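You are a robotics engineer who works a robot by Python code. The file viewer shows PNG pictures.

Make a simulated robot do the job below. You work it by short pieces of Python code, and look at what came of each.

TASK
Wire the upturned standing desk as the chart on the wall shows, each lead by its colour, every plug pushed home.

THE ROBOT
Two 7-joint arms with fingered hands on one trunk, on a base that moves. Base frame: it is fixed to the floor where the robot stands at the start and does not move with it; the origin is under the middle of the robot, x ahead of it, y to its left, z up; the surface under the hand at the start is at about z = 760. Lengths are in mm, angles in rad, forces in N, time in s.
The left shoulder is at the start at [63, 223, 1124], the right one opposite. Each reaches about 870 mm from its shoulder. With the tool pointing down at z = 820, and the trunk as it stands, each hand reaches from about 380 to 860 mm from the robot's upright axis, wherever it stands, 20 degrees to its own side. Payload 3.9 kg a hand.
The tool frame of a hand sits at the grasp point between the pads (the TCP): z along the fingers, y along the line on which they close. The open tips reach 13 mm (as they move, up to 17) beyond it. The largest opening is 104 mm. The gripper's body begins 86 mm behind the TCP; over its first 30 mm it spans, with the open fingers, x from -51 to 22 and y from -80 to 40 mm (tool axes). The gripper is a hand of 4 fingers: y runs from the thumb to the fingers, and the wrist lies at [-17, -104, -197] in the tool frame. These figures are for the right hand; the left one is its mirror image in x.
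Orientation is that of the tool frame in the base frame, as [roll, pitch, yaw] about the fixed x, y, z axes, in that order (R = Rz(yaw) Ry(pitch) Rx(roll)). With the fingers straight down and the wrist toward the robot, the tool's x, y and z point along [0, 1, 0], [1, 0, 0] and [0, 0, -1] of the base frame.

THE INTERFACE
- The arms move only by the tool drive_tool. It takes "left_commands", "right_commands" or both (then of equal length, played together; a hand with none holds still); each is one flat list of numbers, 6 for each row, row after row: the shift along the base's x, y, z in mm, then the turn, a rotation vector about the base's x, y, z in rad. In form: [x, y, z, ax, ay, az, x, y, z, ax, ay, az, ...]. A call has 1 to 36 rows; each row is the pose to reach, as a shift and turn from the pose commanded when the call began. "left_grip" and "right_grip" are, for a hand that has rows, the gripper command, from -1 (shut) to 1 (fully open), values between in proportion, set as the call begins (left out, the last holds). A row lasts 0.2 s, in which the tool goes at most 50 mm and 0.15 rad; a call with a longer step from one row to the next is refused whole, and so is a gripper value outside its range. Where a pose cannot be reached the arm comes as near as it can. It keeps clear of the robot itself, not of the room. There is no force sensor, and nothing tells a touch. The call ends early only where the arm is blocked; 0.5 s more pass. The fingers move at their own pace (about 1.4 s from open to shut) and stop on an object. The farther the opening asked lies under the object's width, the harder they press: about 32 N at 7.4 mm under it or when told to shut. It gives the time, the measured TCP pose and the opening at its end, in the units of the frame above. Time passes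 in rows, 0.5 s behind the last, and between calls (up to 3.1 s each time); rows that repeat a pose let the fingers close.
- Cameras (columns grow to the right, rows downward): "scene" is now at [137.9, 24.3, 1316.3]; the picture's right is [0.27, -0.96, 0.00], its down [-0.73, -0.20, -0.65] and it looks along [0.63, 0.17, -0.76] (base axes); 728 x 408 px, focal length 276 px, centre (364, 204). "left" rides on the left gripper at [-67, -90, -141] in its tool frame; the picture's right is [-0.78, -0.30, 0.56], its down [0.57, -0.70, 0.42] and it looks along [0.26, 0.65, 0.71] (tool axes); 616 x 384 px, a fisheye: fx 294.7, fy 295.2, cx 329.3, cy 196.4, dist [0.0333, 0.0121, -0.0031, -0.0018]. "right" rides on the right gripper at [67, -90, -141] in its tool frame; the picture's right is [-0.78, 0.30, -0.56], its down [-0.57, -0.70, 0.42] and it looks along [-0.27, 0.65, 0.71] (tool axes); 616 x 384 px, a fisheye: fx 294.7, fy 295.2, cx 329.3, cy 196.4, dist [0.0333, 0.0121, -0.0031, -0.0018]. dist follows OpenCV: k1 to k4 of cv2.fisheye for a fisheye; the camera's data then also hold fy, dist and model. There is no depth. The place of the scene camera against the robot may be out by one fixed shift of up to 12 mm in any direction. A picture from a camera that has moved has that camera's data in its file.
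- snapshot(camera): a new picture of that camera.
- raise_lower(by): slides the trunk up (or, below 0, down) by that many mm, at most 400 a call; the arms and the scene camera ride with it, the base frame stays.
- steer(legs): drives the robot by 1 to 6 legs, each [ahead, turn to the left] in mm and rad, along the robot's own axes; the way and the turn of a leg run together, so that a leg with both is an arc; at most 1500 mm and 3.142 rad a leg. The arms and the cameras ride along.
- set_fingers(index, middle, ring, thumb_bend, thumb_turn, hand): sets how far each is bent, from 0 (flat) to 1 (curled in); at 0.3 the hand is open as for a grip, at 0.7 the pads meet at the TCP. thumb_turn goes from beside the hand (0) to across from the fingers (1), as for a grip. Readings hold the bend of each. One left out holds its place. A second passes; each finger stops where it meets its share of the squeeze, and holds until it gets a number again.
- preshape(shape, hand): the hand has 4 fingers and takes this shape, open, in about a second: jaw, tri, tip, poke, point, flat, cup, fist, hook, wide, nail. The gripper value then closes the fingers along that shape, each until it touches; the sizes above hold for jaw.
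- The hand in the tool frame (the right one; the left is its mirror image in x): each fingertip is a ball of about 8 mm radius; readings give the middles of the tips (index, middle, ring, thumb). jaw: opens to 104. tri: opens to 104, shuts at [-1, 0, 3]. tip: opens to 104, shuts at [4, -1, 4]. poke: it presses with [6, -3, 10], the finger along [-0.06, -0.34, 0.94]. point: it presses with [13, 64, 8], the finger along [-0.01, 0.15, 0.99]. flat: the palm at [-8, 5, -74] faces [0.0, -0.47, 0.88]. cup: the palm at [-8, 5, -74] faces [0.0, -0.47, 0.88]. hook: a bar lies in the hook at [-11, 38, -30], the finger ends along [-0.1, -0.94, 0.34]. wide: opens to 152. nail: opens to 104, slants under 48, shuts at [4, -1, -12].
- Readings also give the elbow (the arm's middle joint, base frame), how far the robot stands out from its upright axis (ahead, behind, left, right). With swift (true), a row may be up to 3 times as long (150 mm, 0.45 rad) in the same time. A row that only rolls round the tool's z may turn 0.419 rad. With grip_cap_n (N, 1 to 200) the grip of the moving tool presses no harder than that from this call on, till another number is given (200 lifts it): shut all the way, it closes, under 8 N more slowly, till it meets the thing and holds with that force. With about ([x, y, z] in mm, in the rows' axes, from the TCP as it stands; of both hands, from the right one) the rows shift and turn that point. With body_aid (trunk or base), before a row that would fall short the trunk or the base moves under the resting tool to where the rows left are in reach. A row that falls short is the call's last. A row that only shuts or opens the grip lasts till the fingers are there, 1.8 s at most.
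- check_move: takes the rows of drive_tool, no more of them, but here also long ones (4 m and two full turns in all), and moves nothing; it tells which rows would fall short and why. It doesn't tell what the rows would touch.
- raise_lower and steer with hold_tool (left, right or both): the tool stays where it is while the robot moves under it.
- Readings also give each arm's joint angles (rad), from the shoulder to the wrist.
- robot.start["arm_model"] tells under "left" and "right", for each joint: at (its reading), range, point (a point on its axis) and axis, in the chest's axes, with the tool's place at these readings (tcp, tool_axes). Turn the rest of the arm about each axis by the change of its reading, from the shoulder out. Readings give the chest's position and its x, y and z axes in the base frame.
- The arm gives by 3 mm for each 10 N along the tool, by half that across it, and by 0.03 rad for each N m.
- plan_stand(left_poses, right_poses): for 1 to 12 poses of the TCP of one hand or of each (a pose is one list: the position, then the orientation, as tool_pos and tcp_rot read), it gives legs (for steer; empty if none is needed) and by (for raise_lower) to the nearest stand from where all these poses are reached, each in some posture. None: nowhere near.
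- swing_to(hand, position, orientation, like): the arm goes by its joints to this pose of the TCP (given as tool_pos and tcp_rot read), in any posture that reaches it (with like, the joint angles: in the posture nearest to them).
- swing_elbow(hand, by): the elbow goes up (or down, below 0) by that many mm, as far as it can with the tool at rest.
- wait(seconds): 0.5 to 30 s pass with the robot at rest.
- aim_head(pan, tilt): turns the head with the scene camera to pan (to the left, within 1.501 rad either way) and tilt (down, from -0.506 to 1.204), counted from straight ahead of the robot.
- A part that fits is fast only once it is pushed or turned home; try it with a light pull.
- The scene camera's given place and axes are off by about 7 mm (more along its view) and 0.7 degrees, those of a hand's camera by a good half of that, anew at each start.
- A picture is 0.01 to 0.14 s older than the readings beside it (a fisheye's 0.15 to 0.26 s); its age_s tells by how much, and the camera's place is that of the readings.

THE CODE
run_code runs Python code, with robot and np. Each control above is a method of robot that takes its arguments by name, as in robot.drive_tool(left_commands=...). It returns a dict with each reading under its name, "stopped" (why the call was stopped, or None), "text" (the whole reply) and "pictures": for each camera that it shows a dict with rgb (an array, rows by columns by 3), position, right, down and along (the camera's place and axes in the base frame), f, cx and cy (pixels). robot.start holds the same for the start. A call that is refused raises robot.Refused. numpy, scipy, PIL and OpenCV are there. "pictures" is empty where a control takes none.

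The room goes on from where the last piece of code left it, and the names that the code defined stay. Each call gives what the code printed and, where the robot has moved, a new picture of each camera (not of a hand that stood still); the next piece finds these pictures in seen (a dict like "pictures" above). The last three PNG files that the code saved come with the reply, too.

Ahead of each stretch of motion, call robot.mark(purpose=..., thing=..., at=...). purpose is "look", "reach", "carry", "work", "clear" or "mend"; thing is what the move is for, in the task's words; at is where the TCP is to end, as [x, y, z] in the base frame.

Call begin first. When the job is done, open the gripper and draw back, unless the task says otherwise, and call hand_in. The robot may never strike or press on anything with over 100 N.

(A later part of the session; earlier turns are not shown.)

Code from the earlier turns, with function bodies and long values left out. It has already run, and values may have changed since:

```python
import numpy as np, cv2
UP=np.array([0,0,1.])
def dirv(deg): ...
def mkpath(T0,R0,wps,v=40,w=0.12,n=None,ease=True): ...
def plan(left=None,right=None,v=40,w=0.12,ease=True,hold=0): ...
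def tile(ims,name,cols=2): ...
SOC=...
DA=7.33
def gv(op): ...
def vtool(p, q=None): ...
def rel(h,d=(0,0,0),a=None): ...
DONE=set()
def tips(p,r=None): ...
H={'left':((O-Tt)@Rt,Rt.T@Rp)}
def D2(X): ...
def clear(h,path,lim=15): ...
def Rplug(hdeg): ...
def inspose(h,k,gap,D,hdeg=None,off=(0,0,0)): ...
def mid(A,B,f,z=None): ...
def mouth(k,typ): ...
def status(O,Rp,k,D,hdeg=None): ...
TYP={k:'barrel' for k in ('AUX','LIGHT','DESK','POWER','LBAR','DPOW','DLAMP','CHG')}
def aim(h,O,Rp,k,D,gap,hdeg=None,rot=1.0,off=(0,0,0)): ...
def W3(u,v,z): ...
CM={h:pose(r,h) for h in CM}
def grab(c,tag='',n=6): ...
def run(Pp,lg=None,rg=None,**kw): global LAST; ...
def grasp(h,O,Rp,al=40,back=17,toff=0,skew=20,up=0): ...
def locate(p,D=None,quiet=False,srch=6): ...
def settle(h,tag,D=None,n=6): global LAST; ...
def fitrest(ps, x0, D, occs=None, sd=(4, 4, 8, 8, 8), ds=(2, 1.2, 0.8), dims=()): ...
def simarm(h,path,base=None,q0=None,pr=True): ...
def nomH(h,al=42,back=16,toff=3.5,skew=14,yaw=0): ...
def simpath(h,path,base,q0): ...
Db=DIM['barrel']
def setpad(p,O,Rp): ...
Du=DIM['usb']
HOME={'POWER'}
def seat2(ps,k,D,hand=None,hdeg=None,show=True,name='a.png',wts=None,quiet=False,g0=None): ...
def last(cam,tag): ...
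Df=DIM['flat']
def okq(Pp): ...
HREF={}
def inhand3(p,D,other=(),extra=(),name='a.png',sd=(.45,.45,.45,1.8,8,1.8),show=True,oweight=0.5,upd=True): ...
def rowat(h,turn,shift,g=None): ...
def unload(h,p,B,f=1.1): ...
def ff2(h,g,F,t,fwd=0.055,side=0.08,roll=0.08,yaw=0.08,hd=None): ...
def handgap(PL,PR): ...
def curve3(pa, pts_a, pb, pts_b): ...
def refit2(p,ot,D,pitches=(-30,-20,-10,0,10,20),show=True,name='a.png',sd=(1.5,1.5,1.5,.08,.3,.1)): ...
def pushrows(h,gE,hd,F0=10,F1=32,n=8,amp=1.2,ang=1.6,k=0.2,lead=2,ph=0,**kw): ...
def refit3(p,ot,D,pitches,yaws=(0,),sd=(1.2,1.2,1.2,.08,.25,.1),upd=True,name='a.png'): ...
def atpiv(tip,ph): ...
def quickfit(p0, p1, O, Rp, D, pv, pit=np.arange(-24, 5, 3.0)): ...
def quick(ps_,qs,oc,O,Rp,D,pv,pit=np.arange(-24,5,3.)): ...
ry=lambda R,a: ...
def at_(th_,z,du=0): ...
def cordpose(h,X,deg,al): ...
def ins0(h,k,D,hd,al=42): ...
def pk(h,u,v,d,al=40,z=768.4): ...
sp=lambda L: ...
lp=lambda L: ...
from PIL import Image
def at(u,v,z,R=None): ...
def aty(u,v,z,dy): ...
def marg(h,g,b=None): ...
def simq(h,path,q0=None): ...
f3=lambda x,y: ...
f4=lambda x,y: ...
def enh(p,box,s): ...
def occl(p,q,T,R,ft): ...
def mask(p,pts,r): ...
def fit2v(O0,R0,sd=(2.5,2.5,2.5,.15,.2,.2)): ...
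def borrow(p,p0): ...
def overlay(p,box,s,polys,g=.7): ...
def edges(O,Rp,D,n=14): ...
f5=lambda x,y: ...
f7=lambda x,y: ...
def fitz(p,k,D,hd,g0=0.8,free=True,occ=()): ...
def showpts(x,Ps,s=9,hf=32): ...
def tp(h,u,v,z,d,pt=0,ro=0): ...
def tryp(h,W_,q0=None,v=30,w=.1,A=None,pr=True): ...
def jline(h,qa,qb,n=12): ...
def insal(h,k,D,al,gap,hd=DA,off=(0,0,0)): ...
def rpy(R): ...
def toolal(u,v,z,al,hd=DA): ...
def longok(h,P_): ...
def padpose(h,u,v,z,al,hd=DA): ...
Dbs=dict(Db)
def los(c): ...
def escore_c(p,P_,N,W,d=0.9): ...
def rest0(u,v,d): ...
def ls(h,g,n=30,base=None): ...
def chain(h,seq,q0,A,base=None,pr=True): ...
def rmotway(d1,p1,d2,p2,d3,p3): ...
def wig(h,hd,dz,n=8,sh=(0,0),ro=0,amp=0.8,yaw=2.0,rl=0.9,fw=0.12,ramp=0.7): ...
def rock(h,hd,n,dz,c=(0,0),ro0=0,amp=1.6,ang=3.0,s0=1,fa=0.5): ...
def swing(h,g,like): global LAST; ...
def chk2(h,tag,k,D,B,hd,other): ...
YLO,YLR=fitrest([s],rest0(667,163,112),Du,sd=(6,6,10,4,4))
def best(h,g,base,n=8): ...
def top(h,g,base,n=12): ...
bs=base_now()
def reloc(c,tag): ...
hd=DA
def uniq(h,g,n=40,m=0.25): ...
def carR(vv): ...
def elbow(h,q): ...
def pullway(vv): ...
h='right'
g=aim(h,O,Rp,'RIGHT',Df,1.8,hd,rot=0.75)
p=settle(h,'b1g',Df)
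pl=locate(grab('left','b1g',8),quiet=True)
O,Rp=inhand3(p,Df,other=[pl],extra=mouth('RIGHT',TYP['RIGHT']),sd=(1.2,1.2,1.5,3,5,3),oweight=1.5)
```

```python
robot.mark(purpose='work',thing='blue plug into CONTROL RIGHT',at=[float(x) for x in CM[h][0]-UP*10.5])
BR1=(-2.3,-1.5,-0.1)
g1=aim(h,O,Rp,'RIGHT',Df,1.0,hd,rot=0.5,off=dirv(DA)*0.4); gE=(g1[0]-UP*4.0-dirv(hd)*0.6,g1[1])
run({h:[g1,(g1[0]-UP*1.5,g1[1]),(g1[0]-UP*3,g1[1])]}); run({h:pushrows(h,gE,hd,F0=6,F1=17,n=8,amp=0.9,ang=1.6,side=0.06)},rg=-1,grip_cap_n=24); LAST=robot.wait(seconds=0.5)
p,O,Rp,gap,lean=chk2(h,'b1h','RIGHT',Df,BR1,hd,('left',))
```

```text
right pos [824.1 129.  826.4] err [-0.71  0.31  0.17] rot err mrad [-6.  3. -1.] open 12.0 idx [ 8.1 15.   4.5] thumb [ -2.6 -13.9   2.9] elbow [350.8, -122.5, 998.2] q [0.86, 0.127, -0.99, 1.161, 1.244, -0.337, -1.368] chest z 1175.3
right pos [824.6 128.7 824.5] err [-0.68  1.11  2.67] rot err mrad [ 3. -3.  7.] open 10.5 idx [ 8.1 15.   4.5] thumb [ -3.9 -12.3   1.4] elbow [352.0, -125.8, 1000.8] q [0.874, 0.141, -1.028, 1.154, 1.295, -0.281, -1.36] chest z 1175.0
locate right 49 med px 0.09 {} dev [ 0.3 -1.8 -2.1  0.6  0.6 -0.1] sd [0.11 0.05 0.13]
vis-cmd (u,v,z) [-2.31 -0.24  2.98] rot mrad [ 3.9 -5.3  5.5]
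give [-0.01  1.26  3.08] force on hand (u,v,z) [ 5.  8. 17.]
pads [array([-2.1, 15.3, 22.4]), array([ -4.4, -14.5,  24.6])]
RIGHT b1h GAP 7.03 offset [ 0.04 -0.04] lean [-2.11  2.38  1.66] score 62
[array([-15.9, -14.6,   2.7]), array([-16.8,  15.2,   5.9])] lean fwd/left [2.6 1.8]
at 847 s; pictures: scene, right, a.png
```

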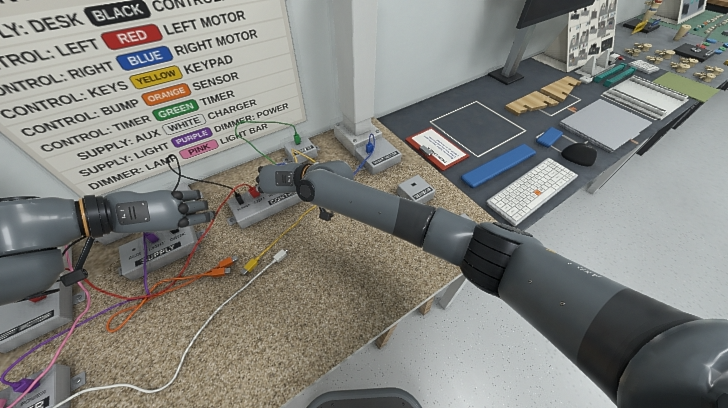

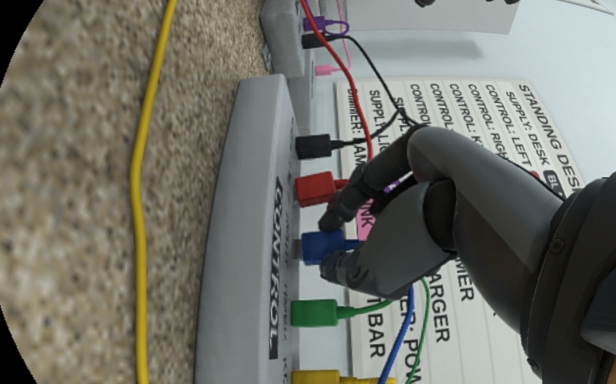

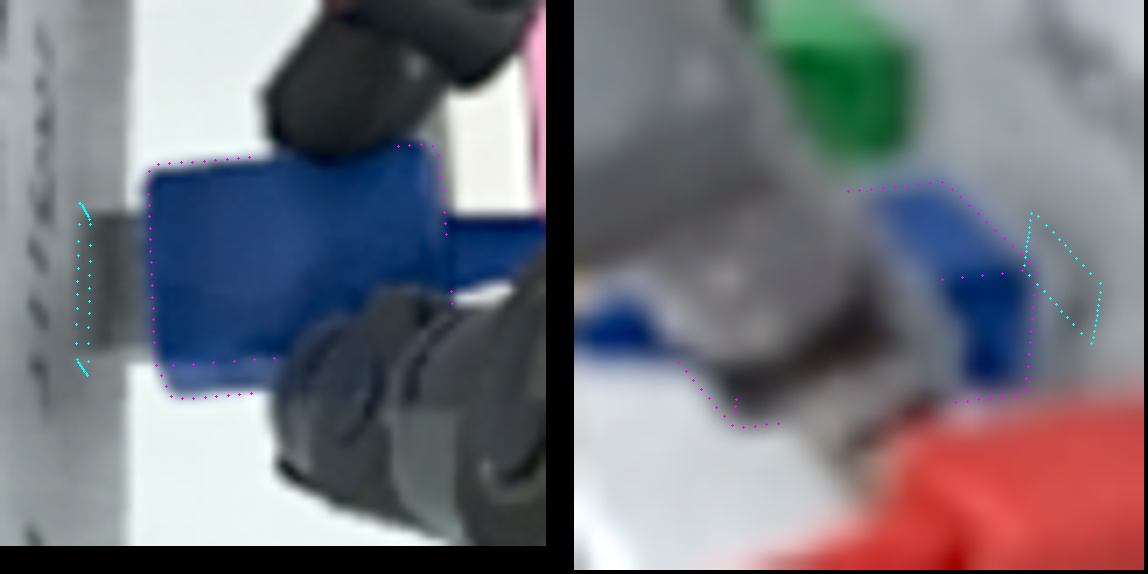

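```python
run({h:rock(h,hd,6,5.2,c=(-0.4,-1.3),ro0=1.5,amp=1.4,ang=2.6,s0=-1)}); LAST=robot.wait(seconds=0.5)
p,O,Rp,gap,lean=chk2(h,'b1i','RIGHT',Df,BR1,hd,('left',)); pl=last('left','b1i'); fitz(p,'LEFT',Df,DA);
```

```text
right pos [825.9 126.7 822.4] err [0.83 0.59 5.78] rot err mrad [ 3. -7.  6.] open 10.4 idx [ 8.1 15.   4.5] thumb [ -2.5 -13.3   2.4] elbow [364.7, -141.1, 1025.4] q [0.99, 0.204, -1.203, 1.141, 1.545, -0.15, -1.393] chest z 1175.9
locate right 51 med px 0.09 {} dev [ 0.3 -0.8 -2.6 -0.8  0.2  0.2] sd [0.1  0.05 0.13]
vis-cmd (u,v,z) [-2.39 -0.54  5.26] rot mrad [ 1.4 -5.   6. ]
give [-0.09  0.96  5.36] force on hand (u,v,z) [ 8.  7. 29.]
pads [array([-2.6, 13.7, 19.9]), array([ -5.2, -16.5,  19.4])]
RIGHT b1i GAP 3.87 offset [ 0.02 -0.  ] lean [1.48 0.02 0.76] score 60
[array([-15.7, -14.3,   2.4]), array([-15.9,  15.9,   5.4])] lean fwd/left [-0.2 -1.5]
b1i LEFT gap 2.47 side 0.91 lean -7.9 yaw 0.4
at 850 s; pictures: scene, a.png
```

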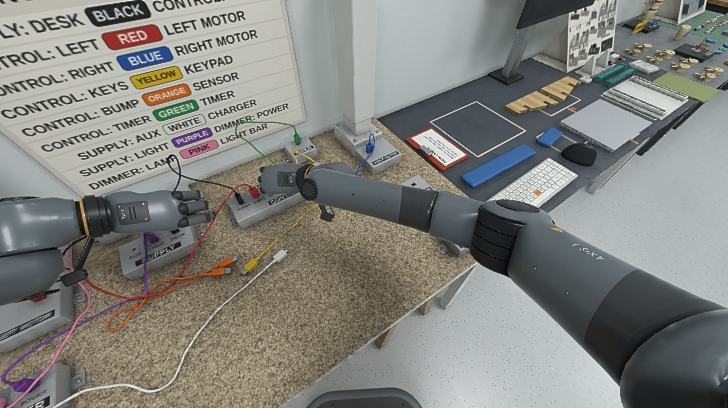

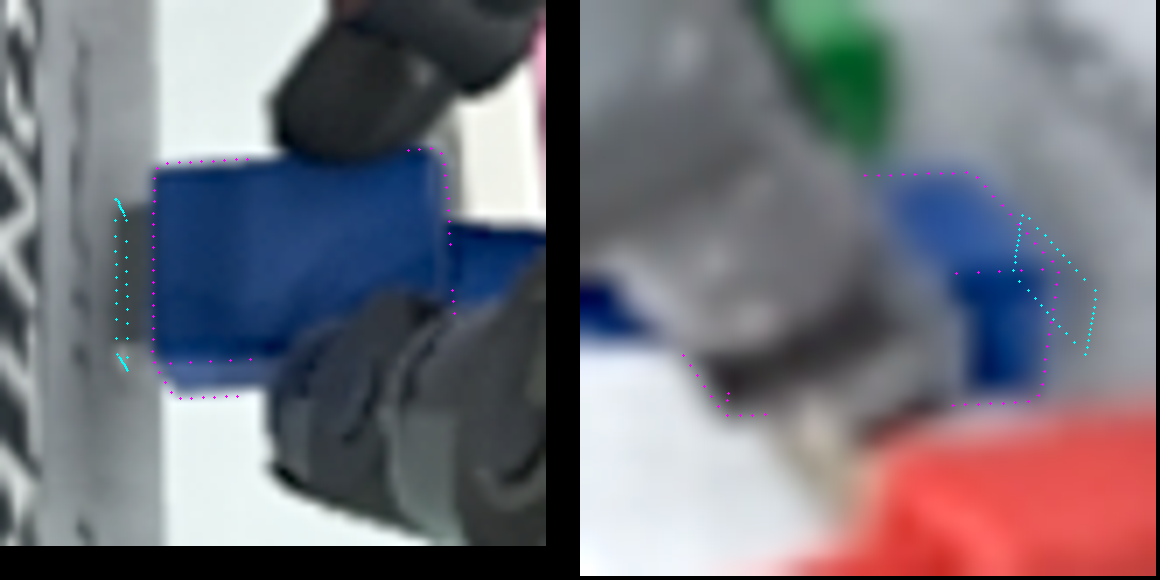

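```python
ims=[]
for tg in ('b1d','b1g','b1i'):
    x=last('right',tg); ims.append(showpts(x,[fitz(x,'LEFT',Df,DA)],8,36))
for tg in ('b1d','b1g','b1i'):
    x=last('left',tg); ims.append(showpts(x,[fitz(x,'LEFT',Df,DA)],12,24))
tile(ims,'a.png',3)
```

```text
b1d LEFT gap 2.24 side 0.83 lean -8.3 yaw 1.9
b1g LEFT gap 2.44 side 0.88 lean -8.5 yaw 2.3
b1i LEFT gap 2.47 side 0.91 lean -7.9 yaw 0.4
b1d LEFT gap 1.49 side 0.09 lean -3.9 yaw 13.2
b1g LEFT gap 1.37 side 0.18 lean -3.3 yaw 11.7
b1i LEFT gap 1.57 side -0.12 lean -4.0 yaw 11.1
at 850 s; pictures: a.png
```

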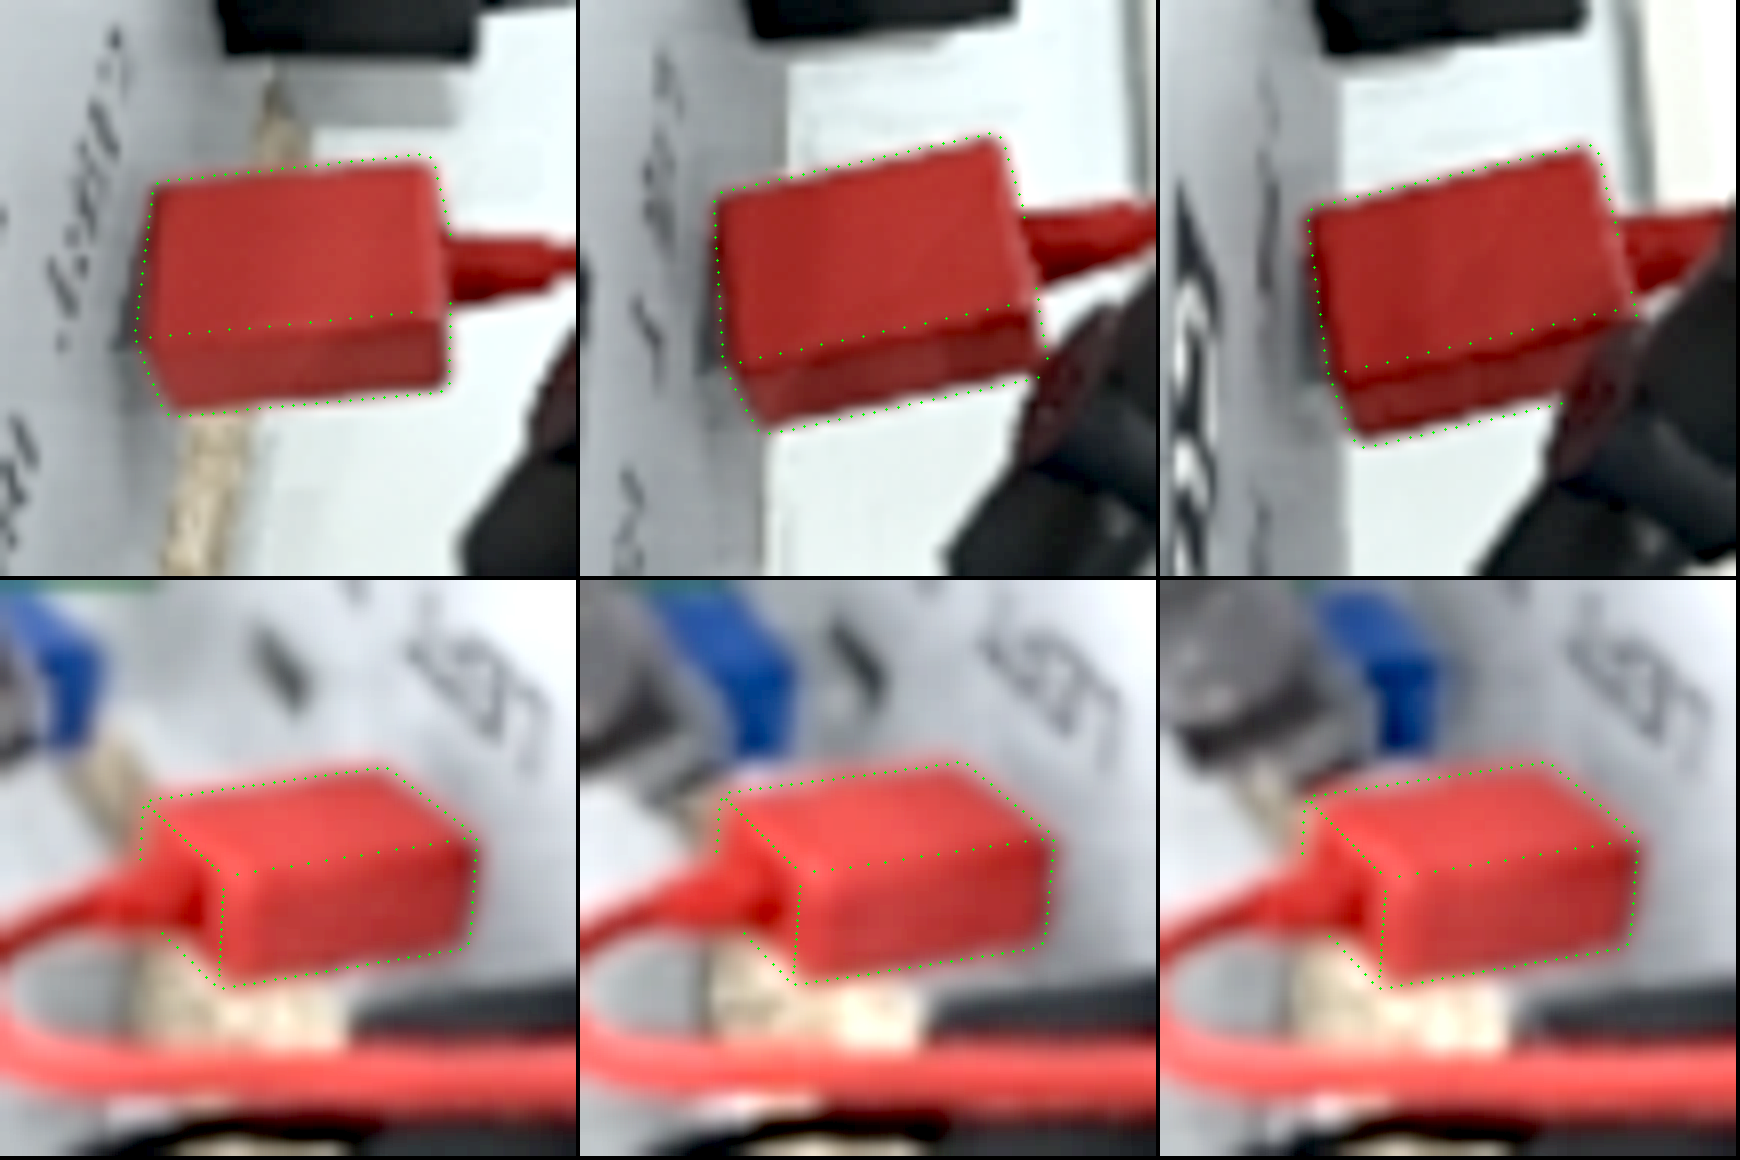

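```python
HOME.discard('LEFT')
run({h:rock(h,hd,8,5.0,c=(0.3,0.2),ro0=-0.5,amp=1.4,ang=2.6,s0=1)},rg=-1,grip_cap_n=27); LAST=robot.wait(seconds=0.5)
p,O,Rp,gap,lean=chk2(h,'b1j','RIGHT',Df,BR1,hd,('left',)); pl=last('left','b1j'); fitz(p,'LEFT',Df,DA);
```

```text
right pos [823.9 128.2 817.5] err [-1.44  1.81  5.87] rot err mrad [ 2. -5.  4.] open 10.5 idx [ 8.7 13.9  4.6] thumb [ -2.5 -13.3   2.4] elbow [393.1, -142.7, 1079.0] q [1.216, 0.236, -1.604, 1.129, 1.566, 0.131, -1.033] chest z 1174.8
locate right 50 med px 0.11 {} dev [-0.3 -1.2 -2.5 -0.6  0.3  0.4] sd [0.1  0.05 0.12]
vis-cmd (u,v,z) [-2.46 -0.08  6.18] rot mrad [ 2.6 -5.6  3.4]
give [-0.16  1.42  6.28] force on hand (u,v,z) [ 9. 10. 33.]
pads [array([-2.9, 13.6, 14.9]), array([ -5. , -15.8,  15.4])]
RIGHT b1j GAP 0.32 offset [ 0.01 -0.  ] lean [0.68 0.36 0.3 ] score 61
[array([-14.4, -13.8,   2.9]), array([-15.2,  15.6,   5.2])] lean fwd/left [ 0.3 -0.7]
b1j LEFT gap 2.50 side 0.90 lean -7.5 yaw 2.1
at 855 s; pictures: scene, right, a.png
```

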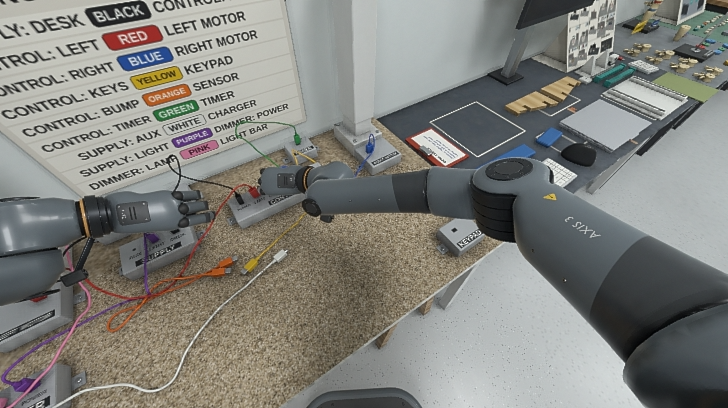

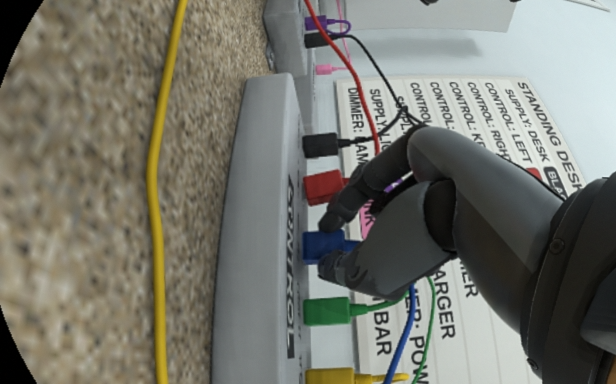

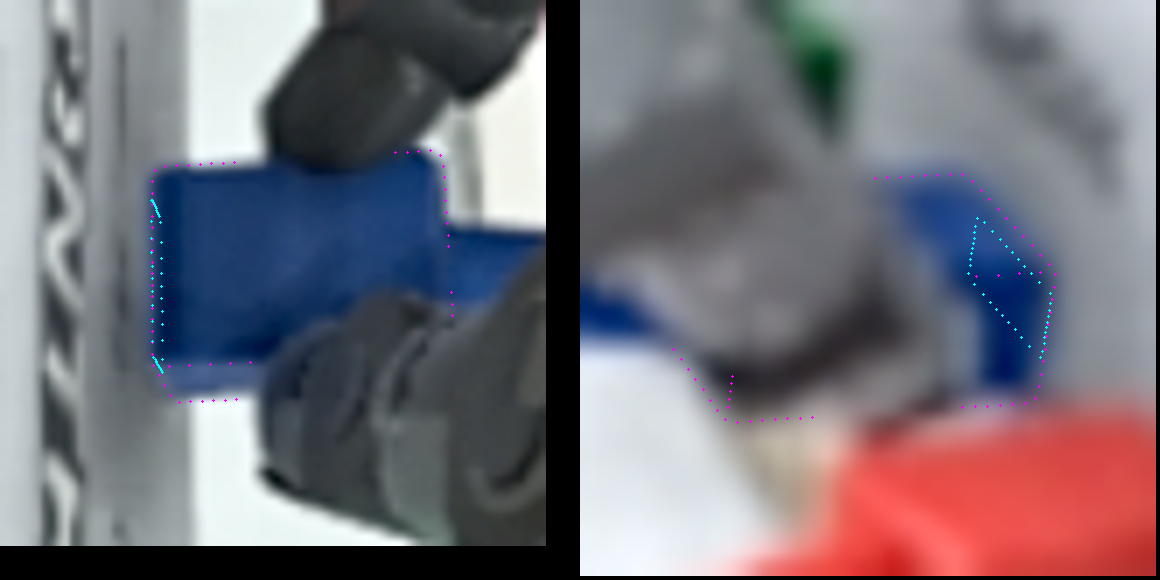

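```python
O,Rp,gapL,leanL=seat2([p,pl],'LEFT',Df,h,hd,show=False)
gU=unload(h,p,BR1,0.95); b0=(gU[0]-dirv(hd)*24+UP*5-dirv(hd+90)*1.5,gU[1])
C=O-Rp[:,0]*21.5; gG=grasp(h,C-UP*21.5-dirv(hd+90)*1.0,Rplug(hd+3),31,21.5,3.2,14); gG=(gG[0]-W3(*BR1),gG[1]); gP=(gG[0]-dirv(hd)*22+UP*3,gG[1]); gP2=(gG[0]-dirv(hd)*9+UP*1,gG[1])
P0=[gU,(gU[0]-dirv(hd+90)*1.0,gU[1])]+mkpath(*gU,[b0],10,.13,ease=False); P1=mkpath(*b0,[gP,gP2],12,.06)
DONE.add('RIGHT'); HOME.add('RIGHT'); clear(h,[(a_+W3(*BR1),b_) for a_,b_ in P0[3:]+P1+[gG]],10); simarm(h,P0+P1); assert okq({h:P0+P1}) is True
robot.mark(purpose='clear',thing='let go of the blue plug in CONTROL RIGHT',at=[float(x) for x in b0[0]])
run(plan(right=[gU],v=6,ease=False)); run({h:P0},rg=gv(24))
robot.mark(purpose='reach',thing='red plug in CONTROL LEFT, to press it home',at=[float(x) for x in gG[0]])
run({h:P1},rg=gv(26))
p=settle(h,'rl20'); pl=locate(grab('left','rl20',8),quiet=True); O,Rp,gapL,leanL=seat2([p,pl],'LEFT',Df,h,hd); print([((t-O)@Rp).round(1) for t in tips(p,p['r'])[::3]],[(D2(q)-D2(SOC['LEFT'])).round(1) for q in tips(p,p['r'])[::3]]); fitz(p,'RIGHT',Df,DA);
```

```text
LEFT b1j GAP 2.47 offset [-0.01  0.03] lean [-7.65 -1.61  1.53] score 63
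clear right [(0.7, ('idxDIP', 'plug POWER'), 9), (9.6, ('thIP', 'plug RIGHT'), 9), (9.8, ('thIP', 'CONTROL'), 0)]
right fail [] margin 0.60 worst (92, 'fore', 'desk', 0) end q [ 1.3   0.19 -1.75  1.16  1.48  0.25 -1.05] elbow [ 404. -131. 1095.]
right pos [823.9 127.6 819.2] err [-1.11 -0.11  1.61] rot err mrad [-2. -2.  4.] open 10.4 idx [ 8.7 13.9  4.6] thumb [ -1.7 -12.7   2.6] elbow [396.0, -145.8, 1083.0] q [1.234, 0.248, -1.599, 1.15, 1.686, 0.113, -1.141] chest z 1175.3
right pos [802.  123.  822.9] err [ 0.6  -0.16  0.31] rot err mrad [-2. -2. -0.] open 23.9 idx [ 8.1 18.8  5.2] thumb [ -0.7 -21.7   3.4] elbow [398.6, -165.1, 1113.4] q [1.335, 0.326, -1.7, 1.297, 2.058, 0.194, -1.393] chest z 1174.4
right pos [811.  173.1 827.3] err [ 0.82 -0.09 -1.2 ] rot err mrad [ 0.  1. -0.] open 25.1 idx [ 8.9 20.   4.8] thumb [ -0.8 -23.7   3.3] elbow [404.5, -136.0, 1090.1] q [1.286, 0.208, -1.721, 1.178, 1.457, 0.225, -1.056] chest z 1173.7
locate right 64 med px 0.19 0 dev [-2.3 -2.8 -1.4  0.4 -2.1  1.1] sd [0.11 0.05 0.12]
vis-cmd (u,v,z) [-4.05 -1.66  0.4 ] rot mrad [ 2.1  1.4 -0.8]
LEFT rl20 GAP 2.58 offset [-0.06  0.09] lean [-6.96 -1.91  0.68] score 63
[array([-25.8, -20.4,  14. ]), array([-19.3,  23.9,  13.1])] [array([-15.3,  23.9,  25.2]), array([-13.7, -20.8,  24.2])]
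rl20 RIGHT gap 0.32 side -0.21 lean 0.3 yaw 12.7
at 860 s; pictures: scene, right, a.png
```

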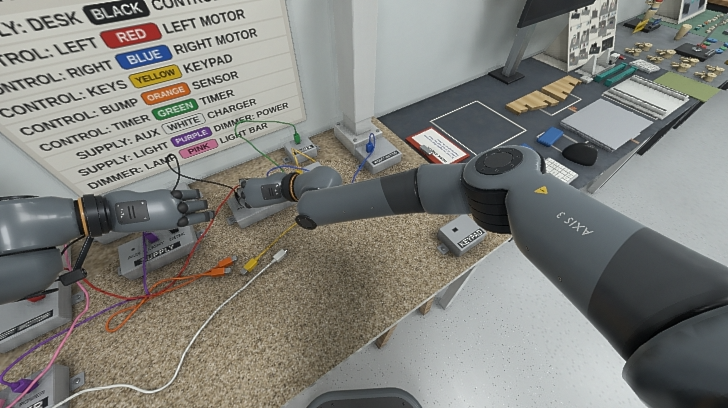

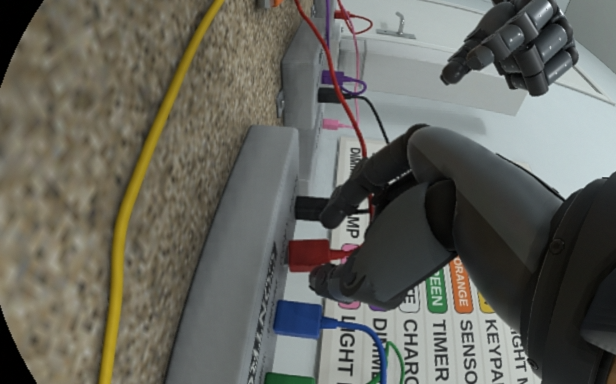

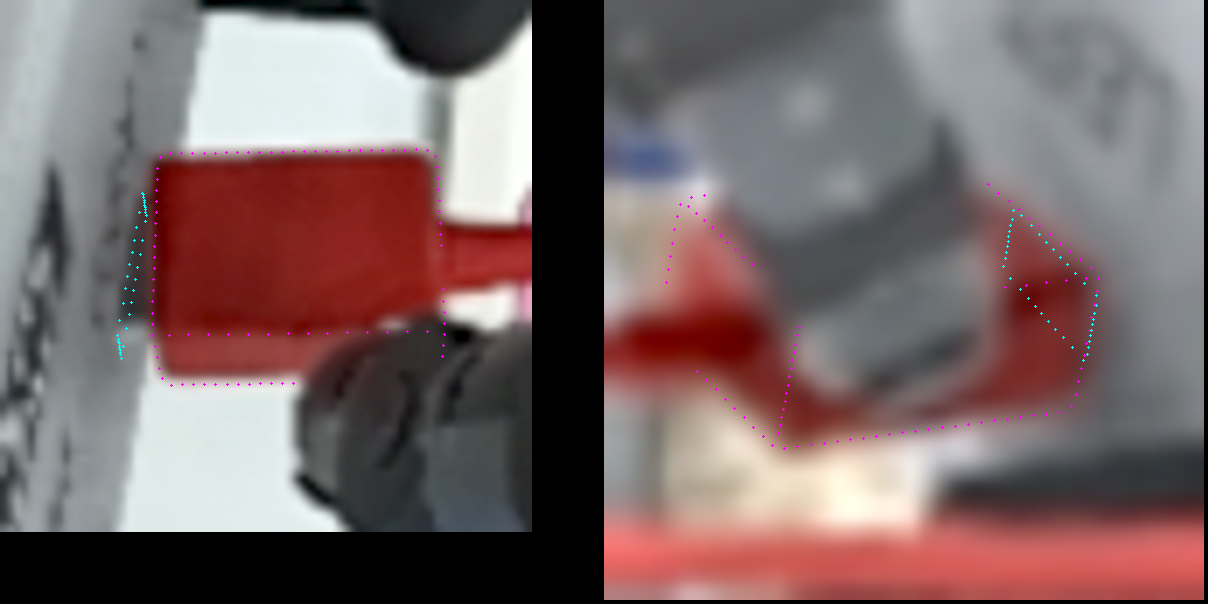

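```python
BR2=(-3.2,-1.6,0.3)
g=rel(h,dirv(hd)*10.6-UP*2.6-dirv(hd+90)*1.2); run(plan(right=[g],v=4),rg=gv(24)); run({h:[g]},rg=-1,grip_cap_n=14)
p,O,Rp,gap,lean=chk2(h,'rl21','LEFT',Df,BR2,hd,('left',))
```

```text
right pos [820.6 172.4 826.9] err [-0.24 -0.96  1.  ] rot err mrad [ 2. -0. -1.] open 24.0 idx [ 7.3 19.1  4.9] thumb [  0.  -21.9   2.8] elbow [408.9, -119.4, 1094.2] q [1.323, 0.155, -1.803, 1.086, 1.395, 0.291, -0.911] chest z 1173.7
right pos [820.3 173.1 824.9] err [-0.54 -0.26 -1.  ] rot err mrad [ 4.  3. -2.] open 13.3 idx [ 7.5 12.3  5.3] thumb [ -1.6 -15.7   1.9] elbow [404.6, -118.6, 1093.9] q [1.321, 0.154, -1.801, 1.086, 1.395, 0.291, -0.911] chest z 1173.7
locate right 40 med px 0.14 {} dev [ 1.2 -2.4 -2.9  0.4 -0.8  0.6] sd [0.12 0.06 0.13]
vis-cmd (u,v,z) [-1.5  -0.98 -0.61] rot mrad [ 3.6  2.  -0.1]
give [ 1.7   0.62 -0.91] force on hand (u,v,z) [ 6.  4. -3.]
pads [array([-1.4, 15.6, 20.7]), array([ -0.9, -13.9,  23.7])]
LEFT rl21 GAP 2.49 offset [-0.03  0.01] lean [-4.41 -1.5   2.74] score 63
[array([-19.4, -13.8,   0. ]), array([-20.1,  15.8,   0.9])] lean fwd/left [-0.9  4.6]
at 862 s; pictures: scene, right, a.png
```

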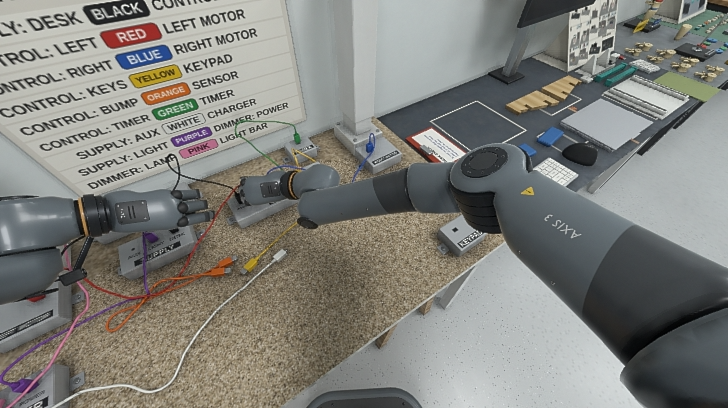

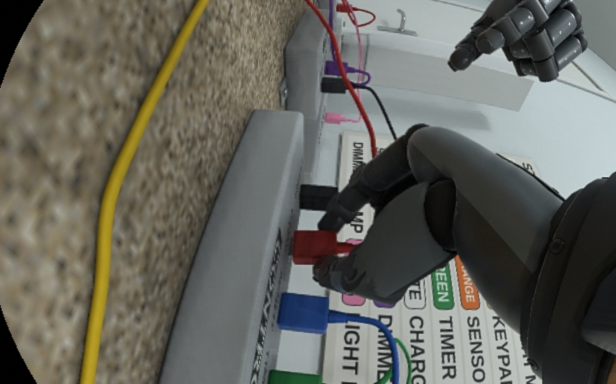

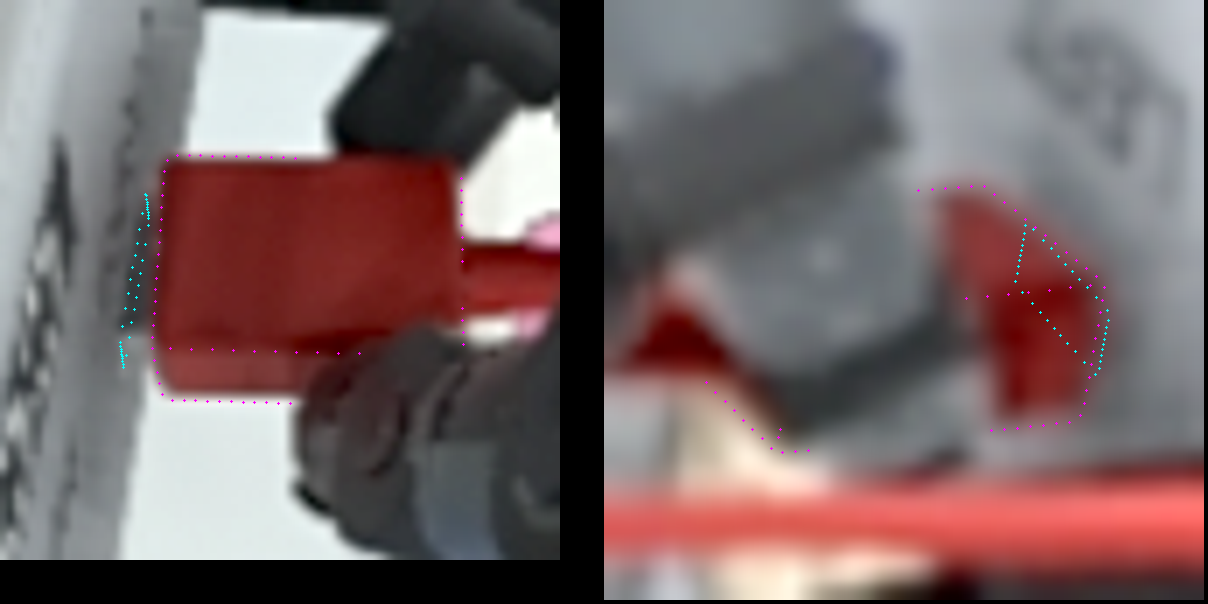

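```python
robot.mark(purpose='work',thing='press the red plug home in CONTROL LEFT',at=[float(x) for x in CM[h][0]-UP*2.5])
l=D2(dirv(hd+90)); a=D2(dirv(hd)); g=rowat(h,a*4.0,l*-1.9); BR2=(-2.2,-1.3,-0.3)
run({h:[ff2(h,mid(CM[h],g,f),F,0.2*F,hd=hd,side=0.06,fwd=0.04) for f,F in ((.5,10),(1,20),(1,28))]},rg=-1,grip_cap_n=27)
run({h:rock(h,hd,6,3.4,amp=1.4,ang=2.6,s0=-1)}); LAST=robot.wait(seconds=0.5)
p,O,Rp,gap,lean=chk2(h,'rl22','LEFT',Df,BR2,hd,('left',)); fitz(p,'POWER',Db,10); fitz(p,'RIGHT',Df,DA);
```

```text
right pos [821.8 171.  824.3] err [-0.68  1.61  4.  ] rot err mrad [ 3. -0.  3.] open 10.1 idx [ 7.5 12.3  5.3] thumb [ -3.6 -14.1   1.5] elbow [404.7, -116.5, 1080.9] q [1.279, 0.141, -1.796, 1.047, 1.391, 0.375, -0.853] chest z 1173.5
right pos [821.8 170.6 822.1] err [-0.68  1.21  5.2 ] rot err mrad [ 3. -8.  4.] open 10.4 idx [ 7.5 12.3  5.3] thumb [ -0.9 -15.3   1.1] elbow [402.4, -114.4, 1081.7] q [1.274, 0.134, -1.805, 1.026, 1.363, 0.391, -0.827] chest z 1173.0
locate right 50 med px 0.14 {} dev [-0.6 -1.6 -2.1  0.6 -0.8 -0.5] sd [0.1  0.05 0.11]
vis-cmd (u,v,z) [-1.68 -0.82  5.42] rot mrad [ 3.3 -8.2  2.3]
give [0.52 0.48 5.72] force on hand (u,v,z) [10.  4. 34.]
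pads [array([ 0.1, 12.2, 19.4]), array([ -0.1, -15.6,  18.3])]
LEFT rl22 GAP 0.47 offset [ 0.01 -0.1 ] lean [1.51 1.24 2.  ] score 62
[array([-18.6, -12.9,  -0.1]), array([-18.3,  14.9,   1.2])] lean fwd/left [ 1.  -1.7]
rl22 POWER gap 0.63 side -0.02 lean -1.4 yaw 23.3
rl22 RIGHT gap 0.26 side -0.27 lean 0.1 yaw 12.3
at 867 s; pictures: scene, right, a.png
```

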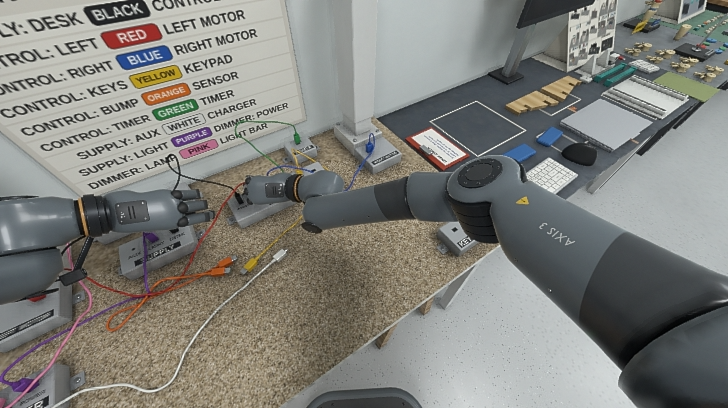

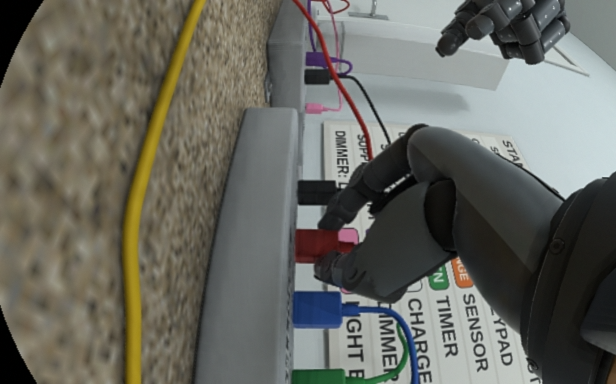

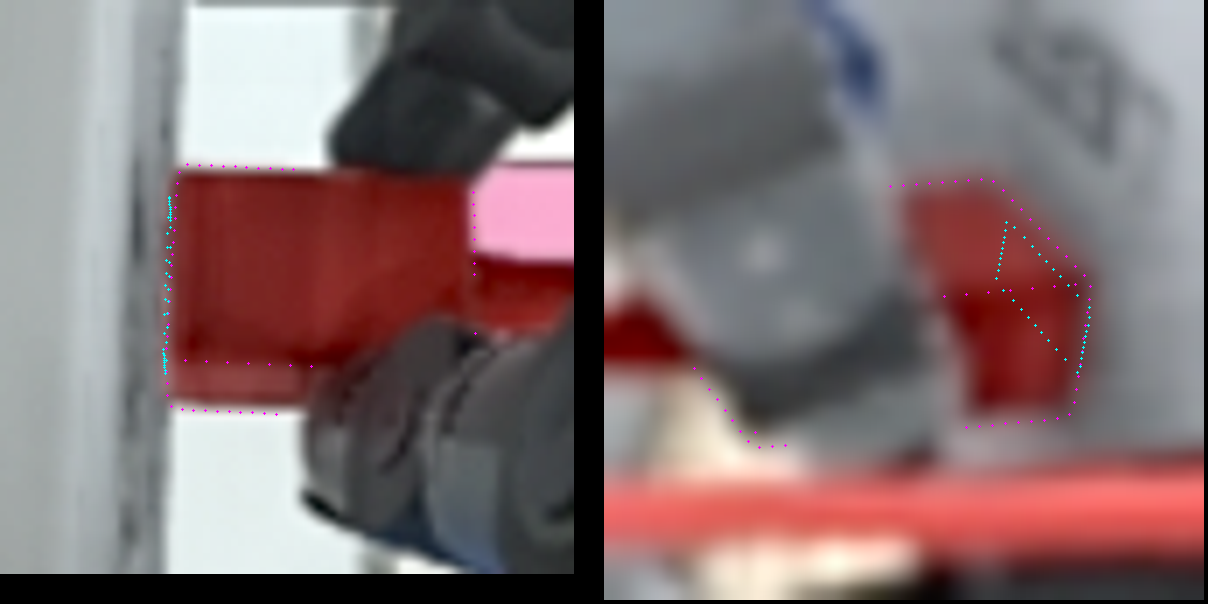

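```python
run({h:rock(h,hd,2,0.8,c=(-0.3,0.6),ro0=-1.2,amp=1.0,ang=1.8,s0=1)}); LAST=robot.wait(seconds=0.5)
p,O,Rp,gap,lean=chk2(h,'rl23','LEFT',Df,BR2,hd,('left',)); print('camera',D2(p['position']))
Image.fromarray(np.rot90(enh(p,(270,40,365,384),5))).save('b.png')
```

```text
right pos [821.3 170.9 822.1] err [-0.79  0.84  6.  ] rot err mrad [ -0. -11.   4.] open 11.1 idx [ 7.2 13.   4.1] thumb [ -0.6 -14.2   2.8] elbow [404.9, -114.6, 1083.7] q [1.276, 0.134, -1.801, 1.035, 1.384, 0.37, -0.866] chest z 1176.3
locate right 50 med px 0.16 {} dev [ 0.9 -0.9 -2.  -0.1 -1.1 -0.7] sd [0.1  0.05 0.11]
vis-cmd (u,v,z) [-1.71 -1.15  6.06] rot mrad [ 1.8 -9.6  3.8]
give [0.49 0.15 6.36] force on hand (u,v,z) [11.  2. 38.]
pads [array([-1. , 12.9, 19.9]), array([ -0.4, -15.3,  18.5])]
LEFT rl23 GAP 0.25 offset [-0.02 -0.1 ] lean [ 1.37 -0.08  1.96] score 61
[array([-19.4, -13.6,   0.5]), array([-18.6,  14.7,   0.9])] lean fwd/left [-0.3 -1.3]
camera [674.5  -14.17 809.9 ]
at 868 s; pictures: scene, a.png, b.png
```

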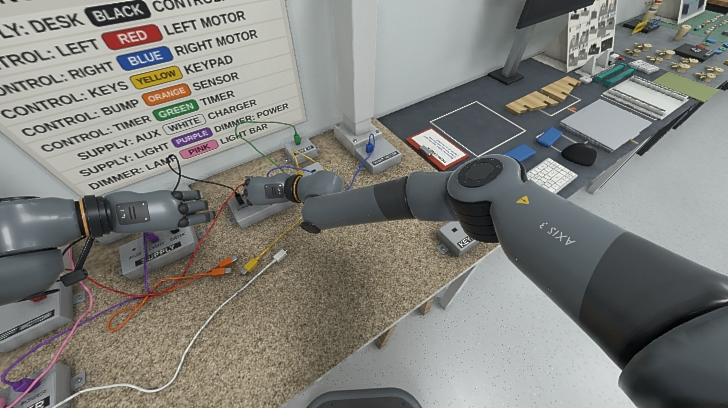

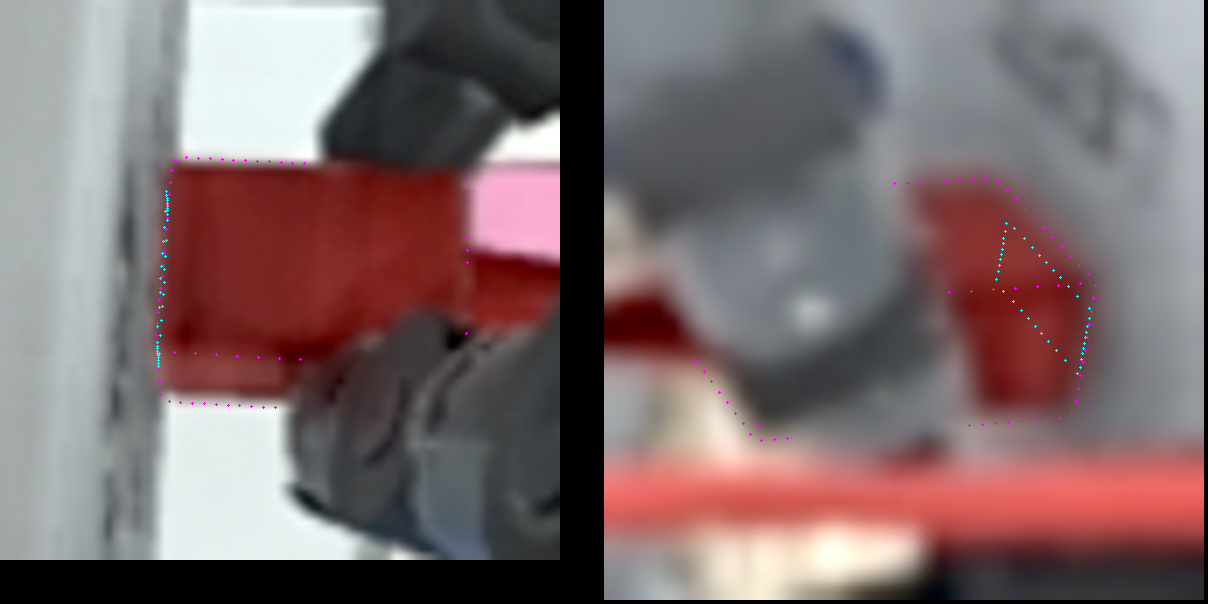

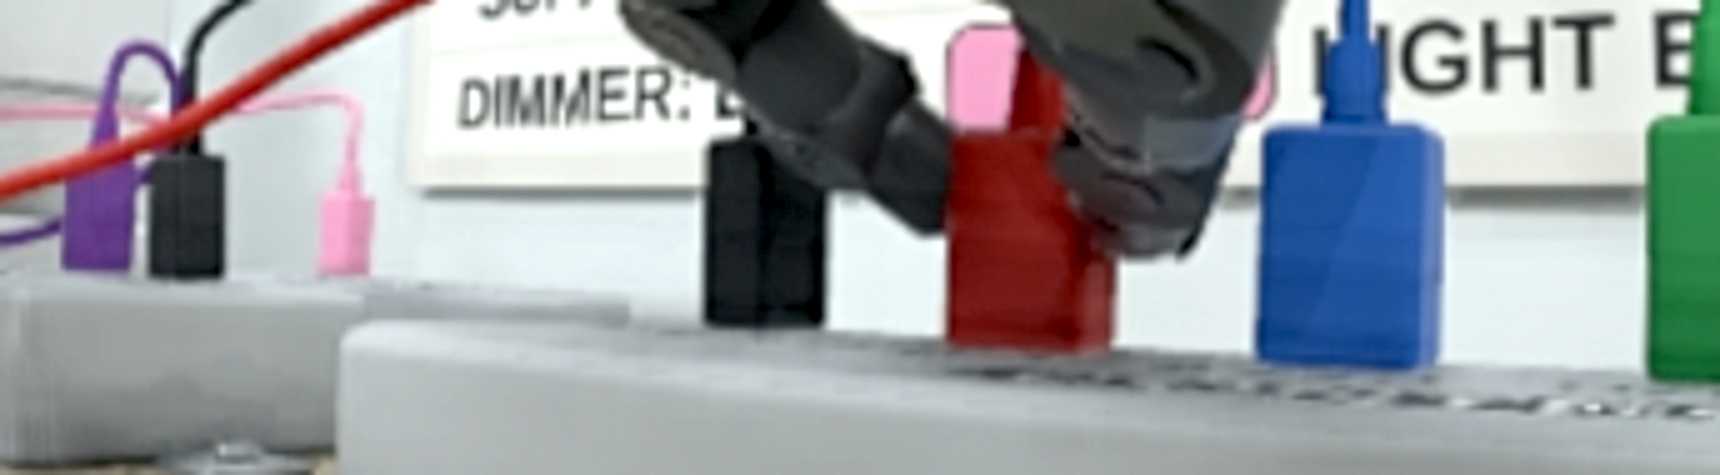

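```python
pE=p
for tg in ('rl22','rl23'):
    x=last('right',tg)
    for k,D_,hd_ in (('LBAR',Dbs,26),('LIGHT',Db,17),('DESK',Db,15),('POWER',Db,20),('RIGHT',Df,DA)): fitz(x,k,D_,hd_)
h='right'; Hs=H[h]; H[h]=nomH(h,39,18,3.8); YLO,YLR=fitrest([last('left','rl23'),last('right','b1c')],[YLO[0],YLO[1],116,0,0],Du,sd=(4,4,8,2,2)); gY=grasp(h,YLO,YLR,39,18,3.8,14)
def carK(vv,hdK=DA): return [tp(h,668,155,805,118,3),tp(h,640,40,850,*vv[:2]),tp(h,560,-130,870,*vv[2:4]),tp(h,475,-270,860,hdK+180,vv[4]),inspose(h,'KEYPAD',9,Du,hdK)]
VV=[(150,10,183,48,85),(150,30,180,70,90),(165,10,187,45,85),(130,20,160,50,85)]; res=[]
for q0 in uniq(h,gY):
    for i,vv in enumerate(VV):
        q,fail,mm,worst=simpath(h,mkpath(*gY,carK(vv),50,.16),bs,q0); res.append((round(min(mm,.5)-len(fail)+min(abs(q[5]),.4),2),i,q0.round(2),q.round(2),elbow(h,q0)))
res.sort(key=lambda r:-r[0])
for r in res[:8]: print(r)
H[h]=Hs
```

```text
rl22 LBAR gap 0.91 side 0.40 lean 1.1 yaw 27.8
rl22 LIGHT gap 0.18 side 0.39 lean 1.8 yaw 11.4
rl22 DESK gap 0.28 side 0.41 lean -2.3 yaw 2.4
rl22 POWER gap 0.61 side -0.02 lean -1.4 yaw 23.3
rl22 RIGHT gap 0.26 side -0.27 lean 0.1 yaw 12.3
rl23 LBAR gap 0.21 side 0.78 lean 1.9 yaw 27.8
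rl23 LIGHT gap 0.47 side 0.36 lean 0.7 yaw 12.0
rl23 DESK gap 0.67 side 0.63 lean -2.1 yaw 6.7
rl23 POWER gap 0.57 side 0.24 lean -1.4 yaw 25.2
rl23 RIGHT gap 0.12 side -0.14 lean 0.3 yaw 12.1
O [638.01 246.43 768.49] desk [664.24 163.01 768.49] dir 122.3 pitch(nose down) -0.0 roll -1.0
score 57.2 {}
(np.float64(0.76), 0, array([ 0.53, -0.06, -0.83,  1.35,  0.81, -1.02,  0.38]), array([-0.14,  0.68,  0.12,  1.95,  1.79, -1.29, -2.12]), array([279., -98., 935.]))
(np.float64(0.76), 2, array([ 0.53, -0.06, -0.83,  1.35,  0.81, -1.02,  0.38]), array([-0.13,  0.65,  0.13,  1.95,  1.77, -1.31, -2.12]), array([279., -98., 935.]))
(np.float64(0.7), 1, array([ 1.26,  0.27, -1.7 ,  1.42,  1.38, -0.3 ,  0.92]), array([ 1.26,  1.55, -2.18,  1.89,  0.48,  0.78, -0.45]), array([ 371., -201., 1090.]))
(np.float64(0.68), 3, array([ 0.53, -0.06, -0.83,  1.35,  0.81, -1.02,  0.38]), array([-0.14,  0.85,  0.03,  1.94,  1.93, -1.15, -2.16]), array([279., -98., 935.]))
(np.float64(0.66), 1, array([ 0.53, -0.06, -0.83,  1.35,  0.81, -1.02,  0.38]), array([-0.13,  0.94, -0.02,  1.94,  2.01, -1.08, -2.2 ]), array([279., -98., 935.]))
(np.float64(0.5), 0, array([ 1.26,  0.27, -1.7 ,  1.42,  1.38, -0.3 ,  0.92]), array([ 0.26,  1.48, -0.67,  1.86,  2.76, -0.76, -2.66]), array([ 371., -201., 1090.]))
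(np.float64(0.5), 2, array([ 1.26,  0.27, -1.7 ,  1.42,  1.38, -0.3 ,  0.92]), array([ 0.26,  1.48, -0.67,  1.86,  2.76, -0.76, -2.66]), array([ 371., -201., 1090.]))
(np.float64(0.5), 3, array([ 1.26,  0.27, -1.7 ,  1.42,  1.38, -0.3 ,  0.92]), array([ 1.45,  1.5 , -2.4 ,  1.9 ,  0.61,  0.81, -0.54]), array([ 371., -201., 1090.]))
at 868 s; pictures: none, as the robot has not moved
```

```python
H[h]=nomH(h,39,18,3.8); hY=(gY[0]+UP*24-W3(-3.5,0.6,2.1),gY[1]); qA=np.array(LAST['right_joint angles'])
gU=unload(h,pE,BR2,0.95); b0=(gU[0]-dirv(hd)*26+UP*5-dirv(hd+90)*2,gU[1]); b1=(gU[0]-dirv(hd)*60+UP*16-dirv(hd+90)*8,gU[1])
for way in ([tp(h,730,75,835,170,58),tp(h,685,125,820,140,15)],[tp(h,735,70,830,182,55),tp(h,690,120,815,150,12)],[tp(h,730,75,835,160,65),tp(h,685,125,820,132,25)]):
    P_=mkpath(*b0,[b1]+way+[hY],30,.125); q,fail,mm,worst=simpath(h,P_,bs,qA); print(len(P_),fail,round(mm,2),q.round(2),handgap([CM['left']]*len(P_),P_)); clear(h,P_[1:],14)
    for vv in VV: q2,fail,mm,worst=simpath(h,mkpath(*hY,[gY]+carK(vv),50,.16),bs,q); print('     ',len(fail),round(mm,2),round(worst),q2.round(2))
```

```text
20 [] 0.1 [ 1.68  0.14 -1.99  1.33  2.76 -0.13  0.03] 32
clear right []
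      1 0.1 108 [ 0.26  1.48 -0.67  1.86  2.76 -0.76 -2.66]
      0 0.1 108 [ 1.48  1.49 -2.45  1.9   0.63  0.82 -0.56]
      1 0.1 108 [ 0.26  1.48 -0.67  1.86  2.76 -0.76 -2.66]
      0 0.1 107 [ 1.45  1.5  -2.4   1.9   0.6   0.81 -0.54]
21 [] 0.1 [ 1.68  0.14 -1.99  1.33  2.76 -0.13  0.03] 36
clear right []
      1 0.1 108 [ 0.26  1.48 -0.67  1.86  2.76 -0.76 -2.66]
      0 0.1 108 [ 1.48  1.49 -2.45  1.9   0.63  0.82 -0.56]
      1 0.1 108 [ 0.26  1.48 -0.67  1.86  2.76 -0.76 -2.66]
      0 0.1 107 [ 1.45  1.5  -2.4   1.9   0.6   0.81 -0.54]
20 [4, 5, 6, 7] 0.1 [ 1.68  0.14 -1.98  1.34  2.7  -0.12  0.08] 25
clear right []
      1 0.1 108 [ 0.26  1.48 -0.67  1.86  2.76 -0.76 -2.66]
      0 0.1 108 [ 1.48  1.49 -2.45  1.9   0.63  0.82 -0.56]
      1 0.1 108 [ 0.26  1.48 -0.67  1.86  2.76 -0.76 -2.66]
      0 0.1 107 [ 1.45  1.5  -2.4   1.9   0.6   0.81 -0.54]
at 868 s; pictures: none, as the robot has not moved
```

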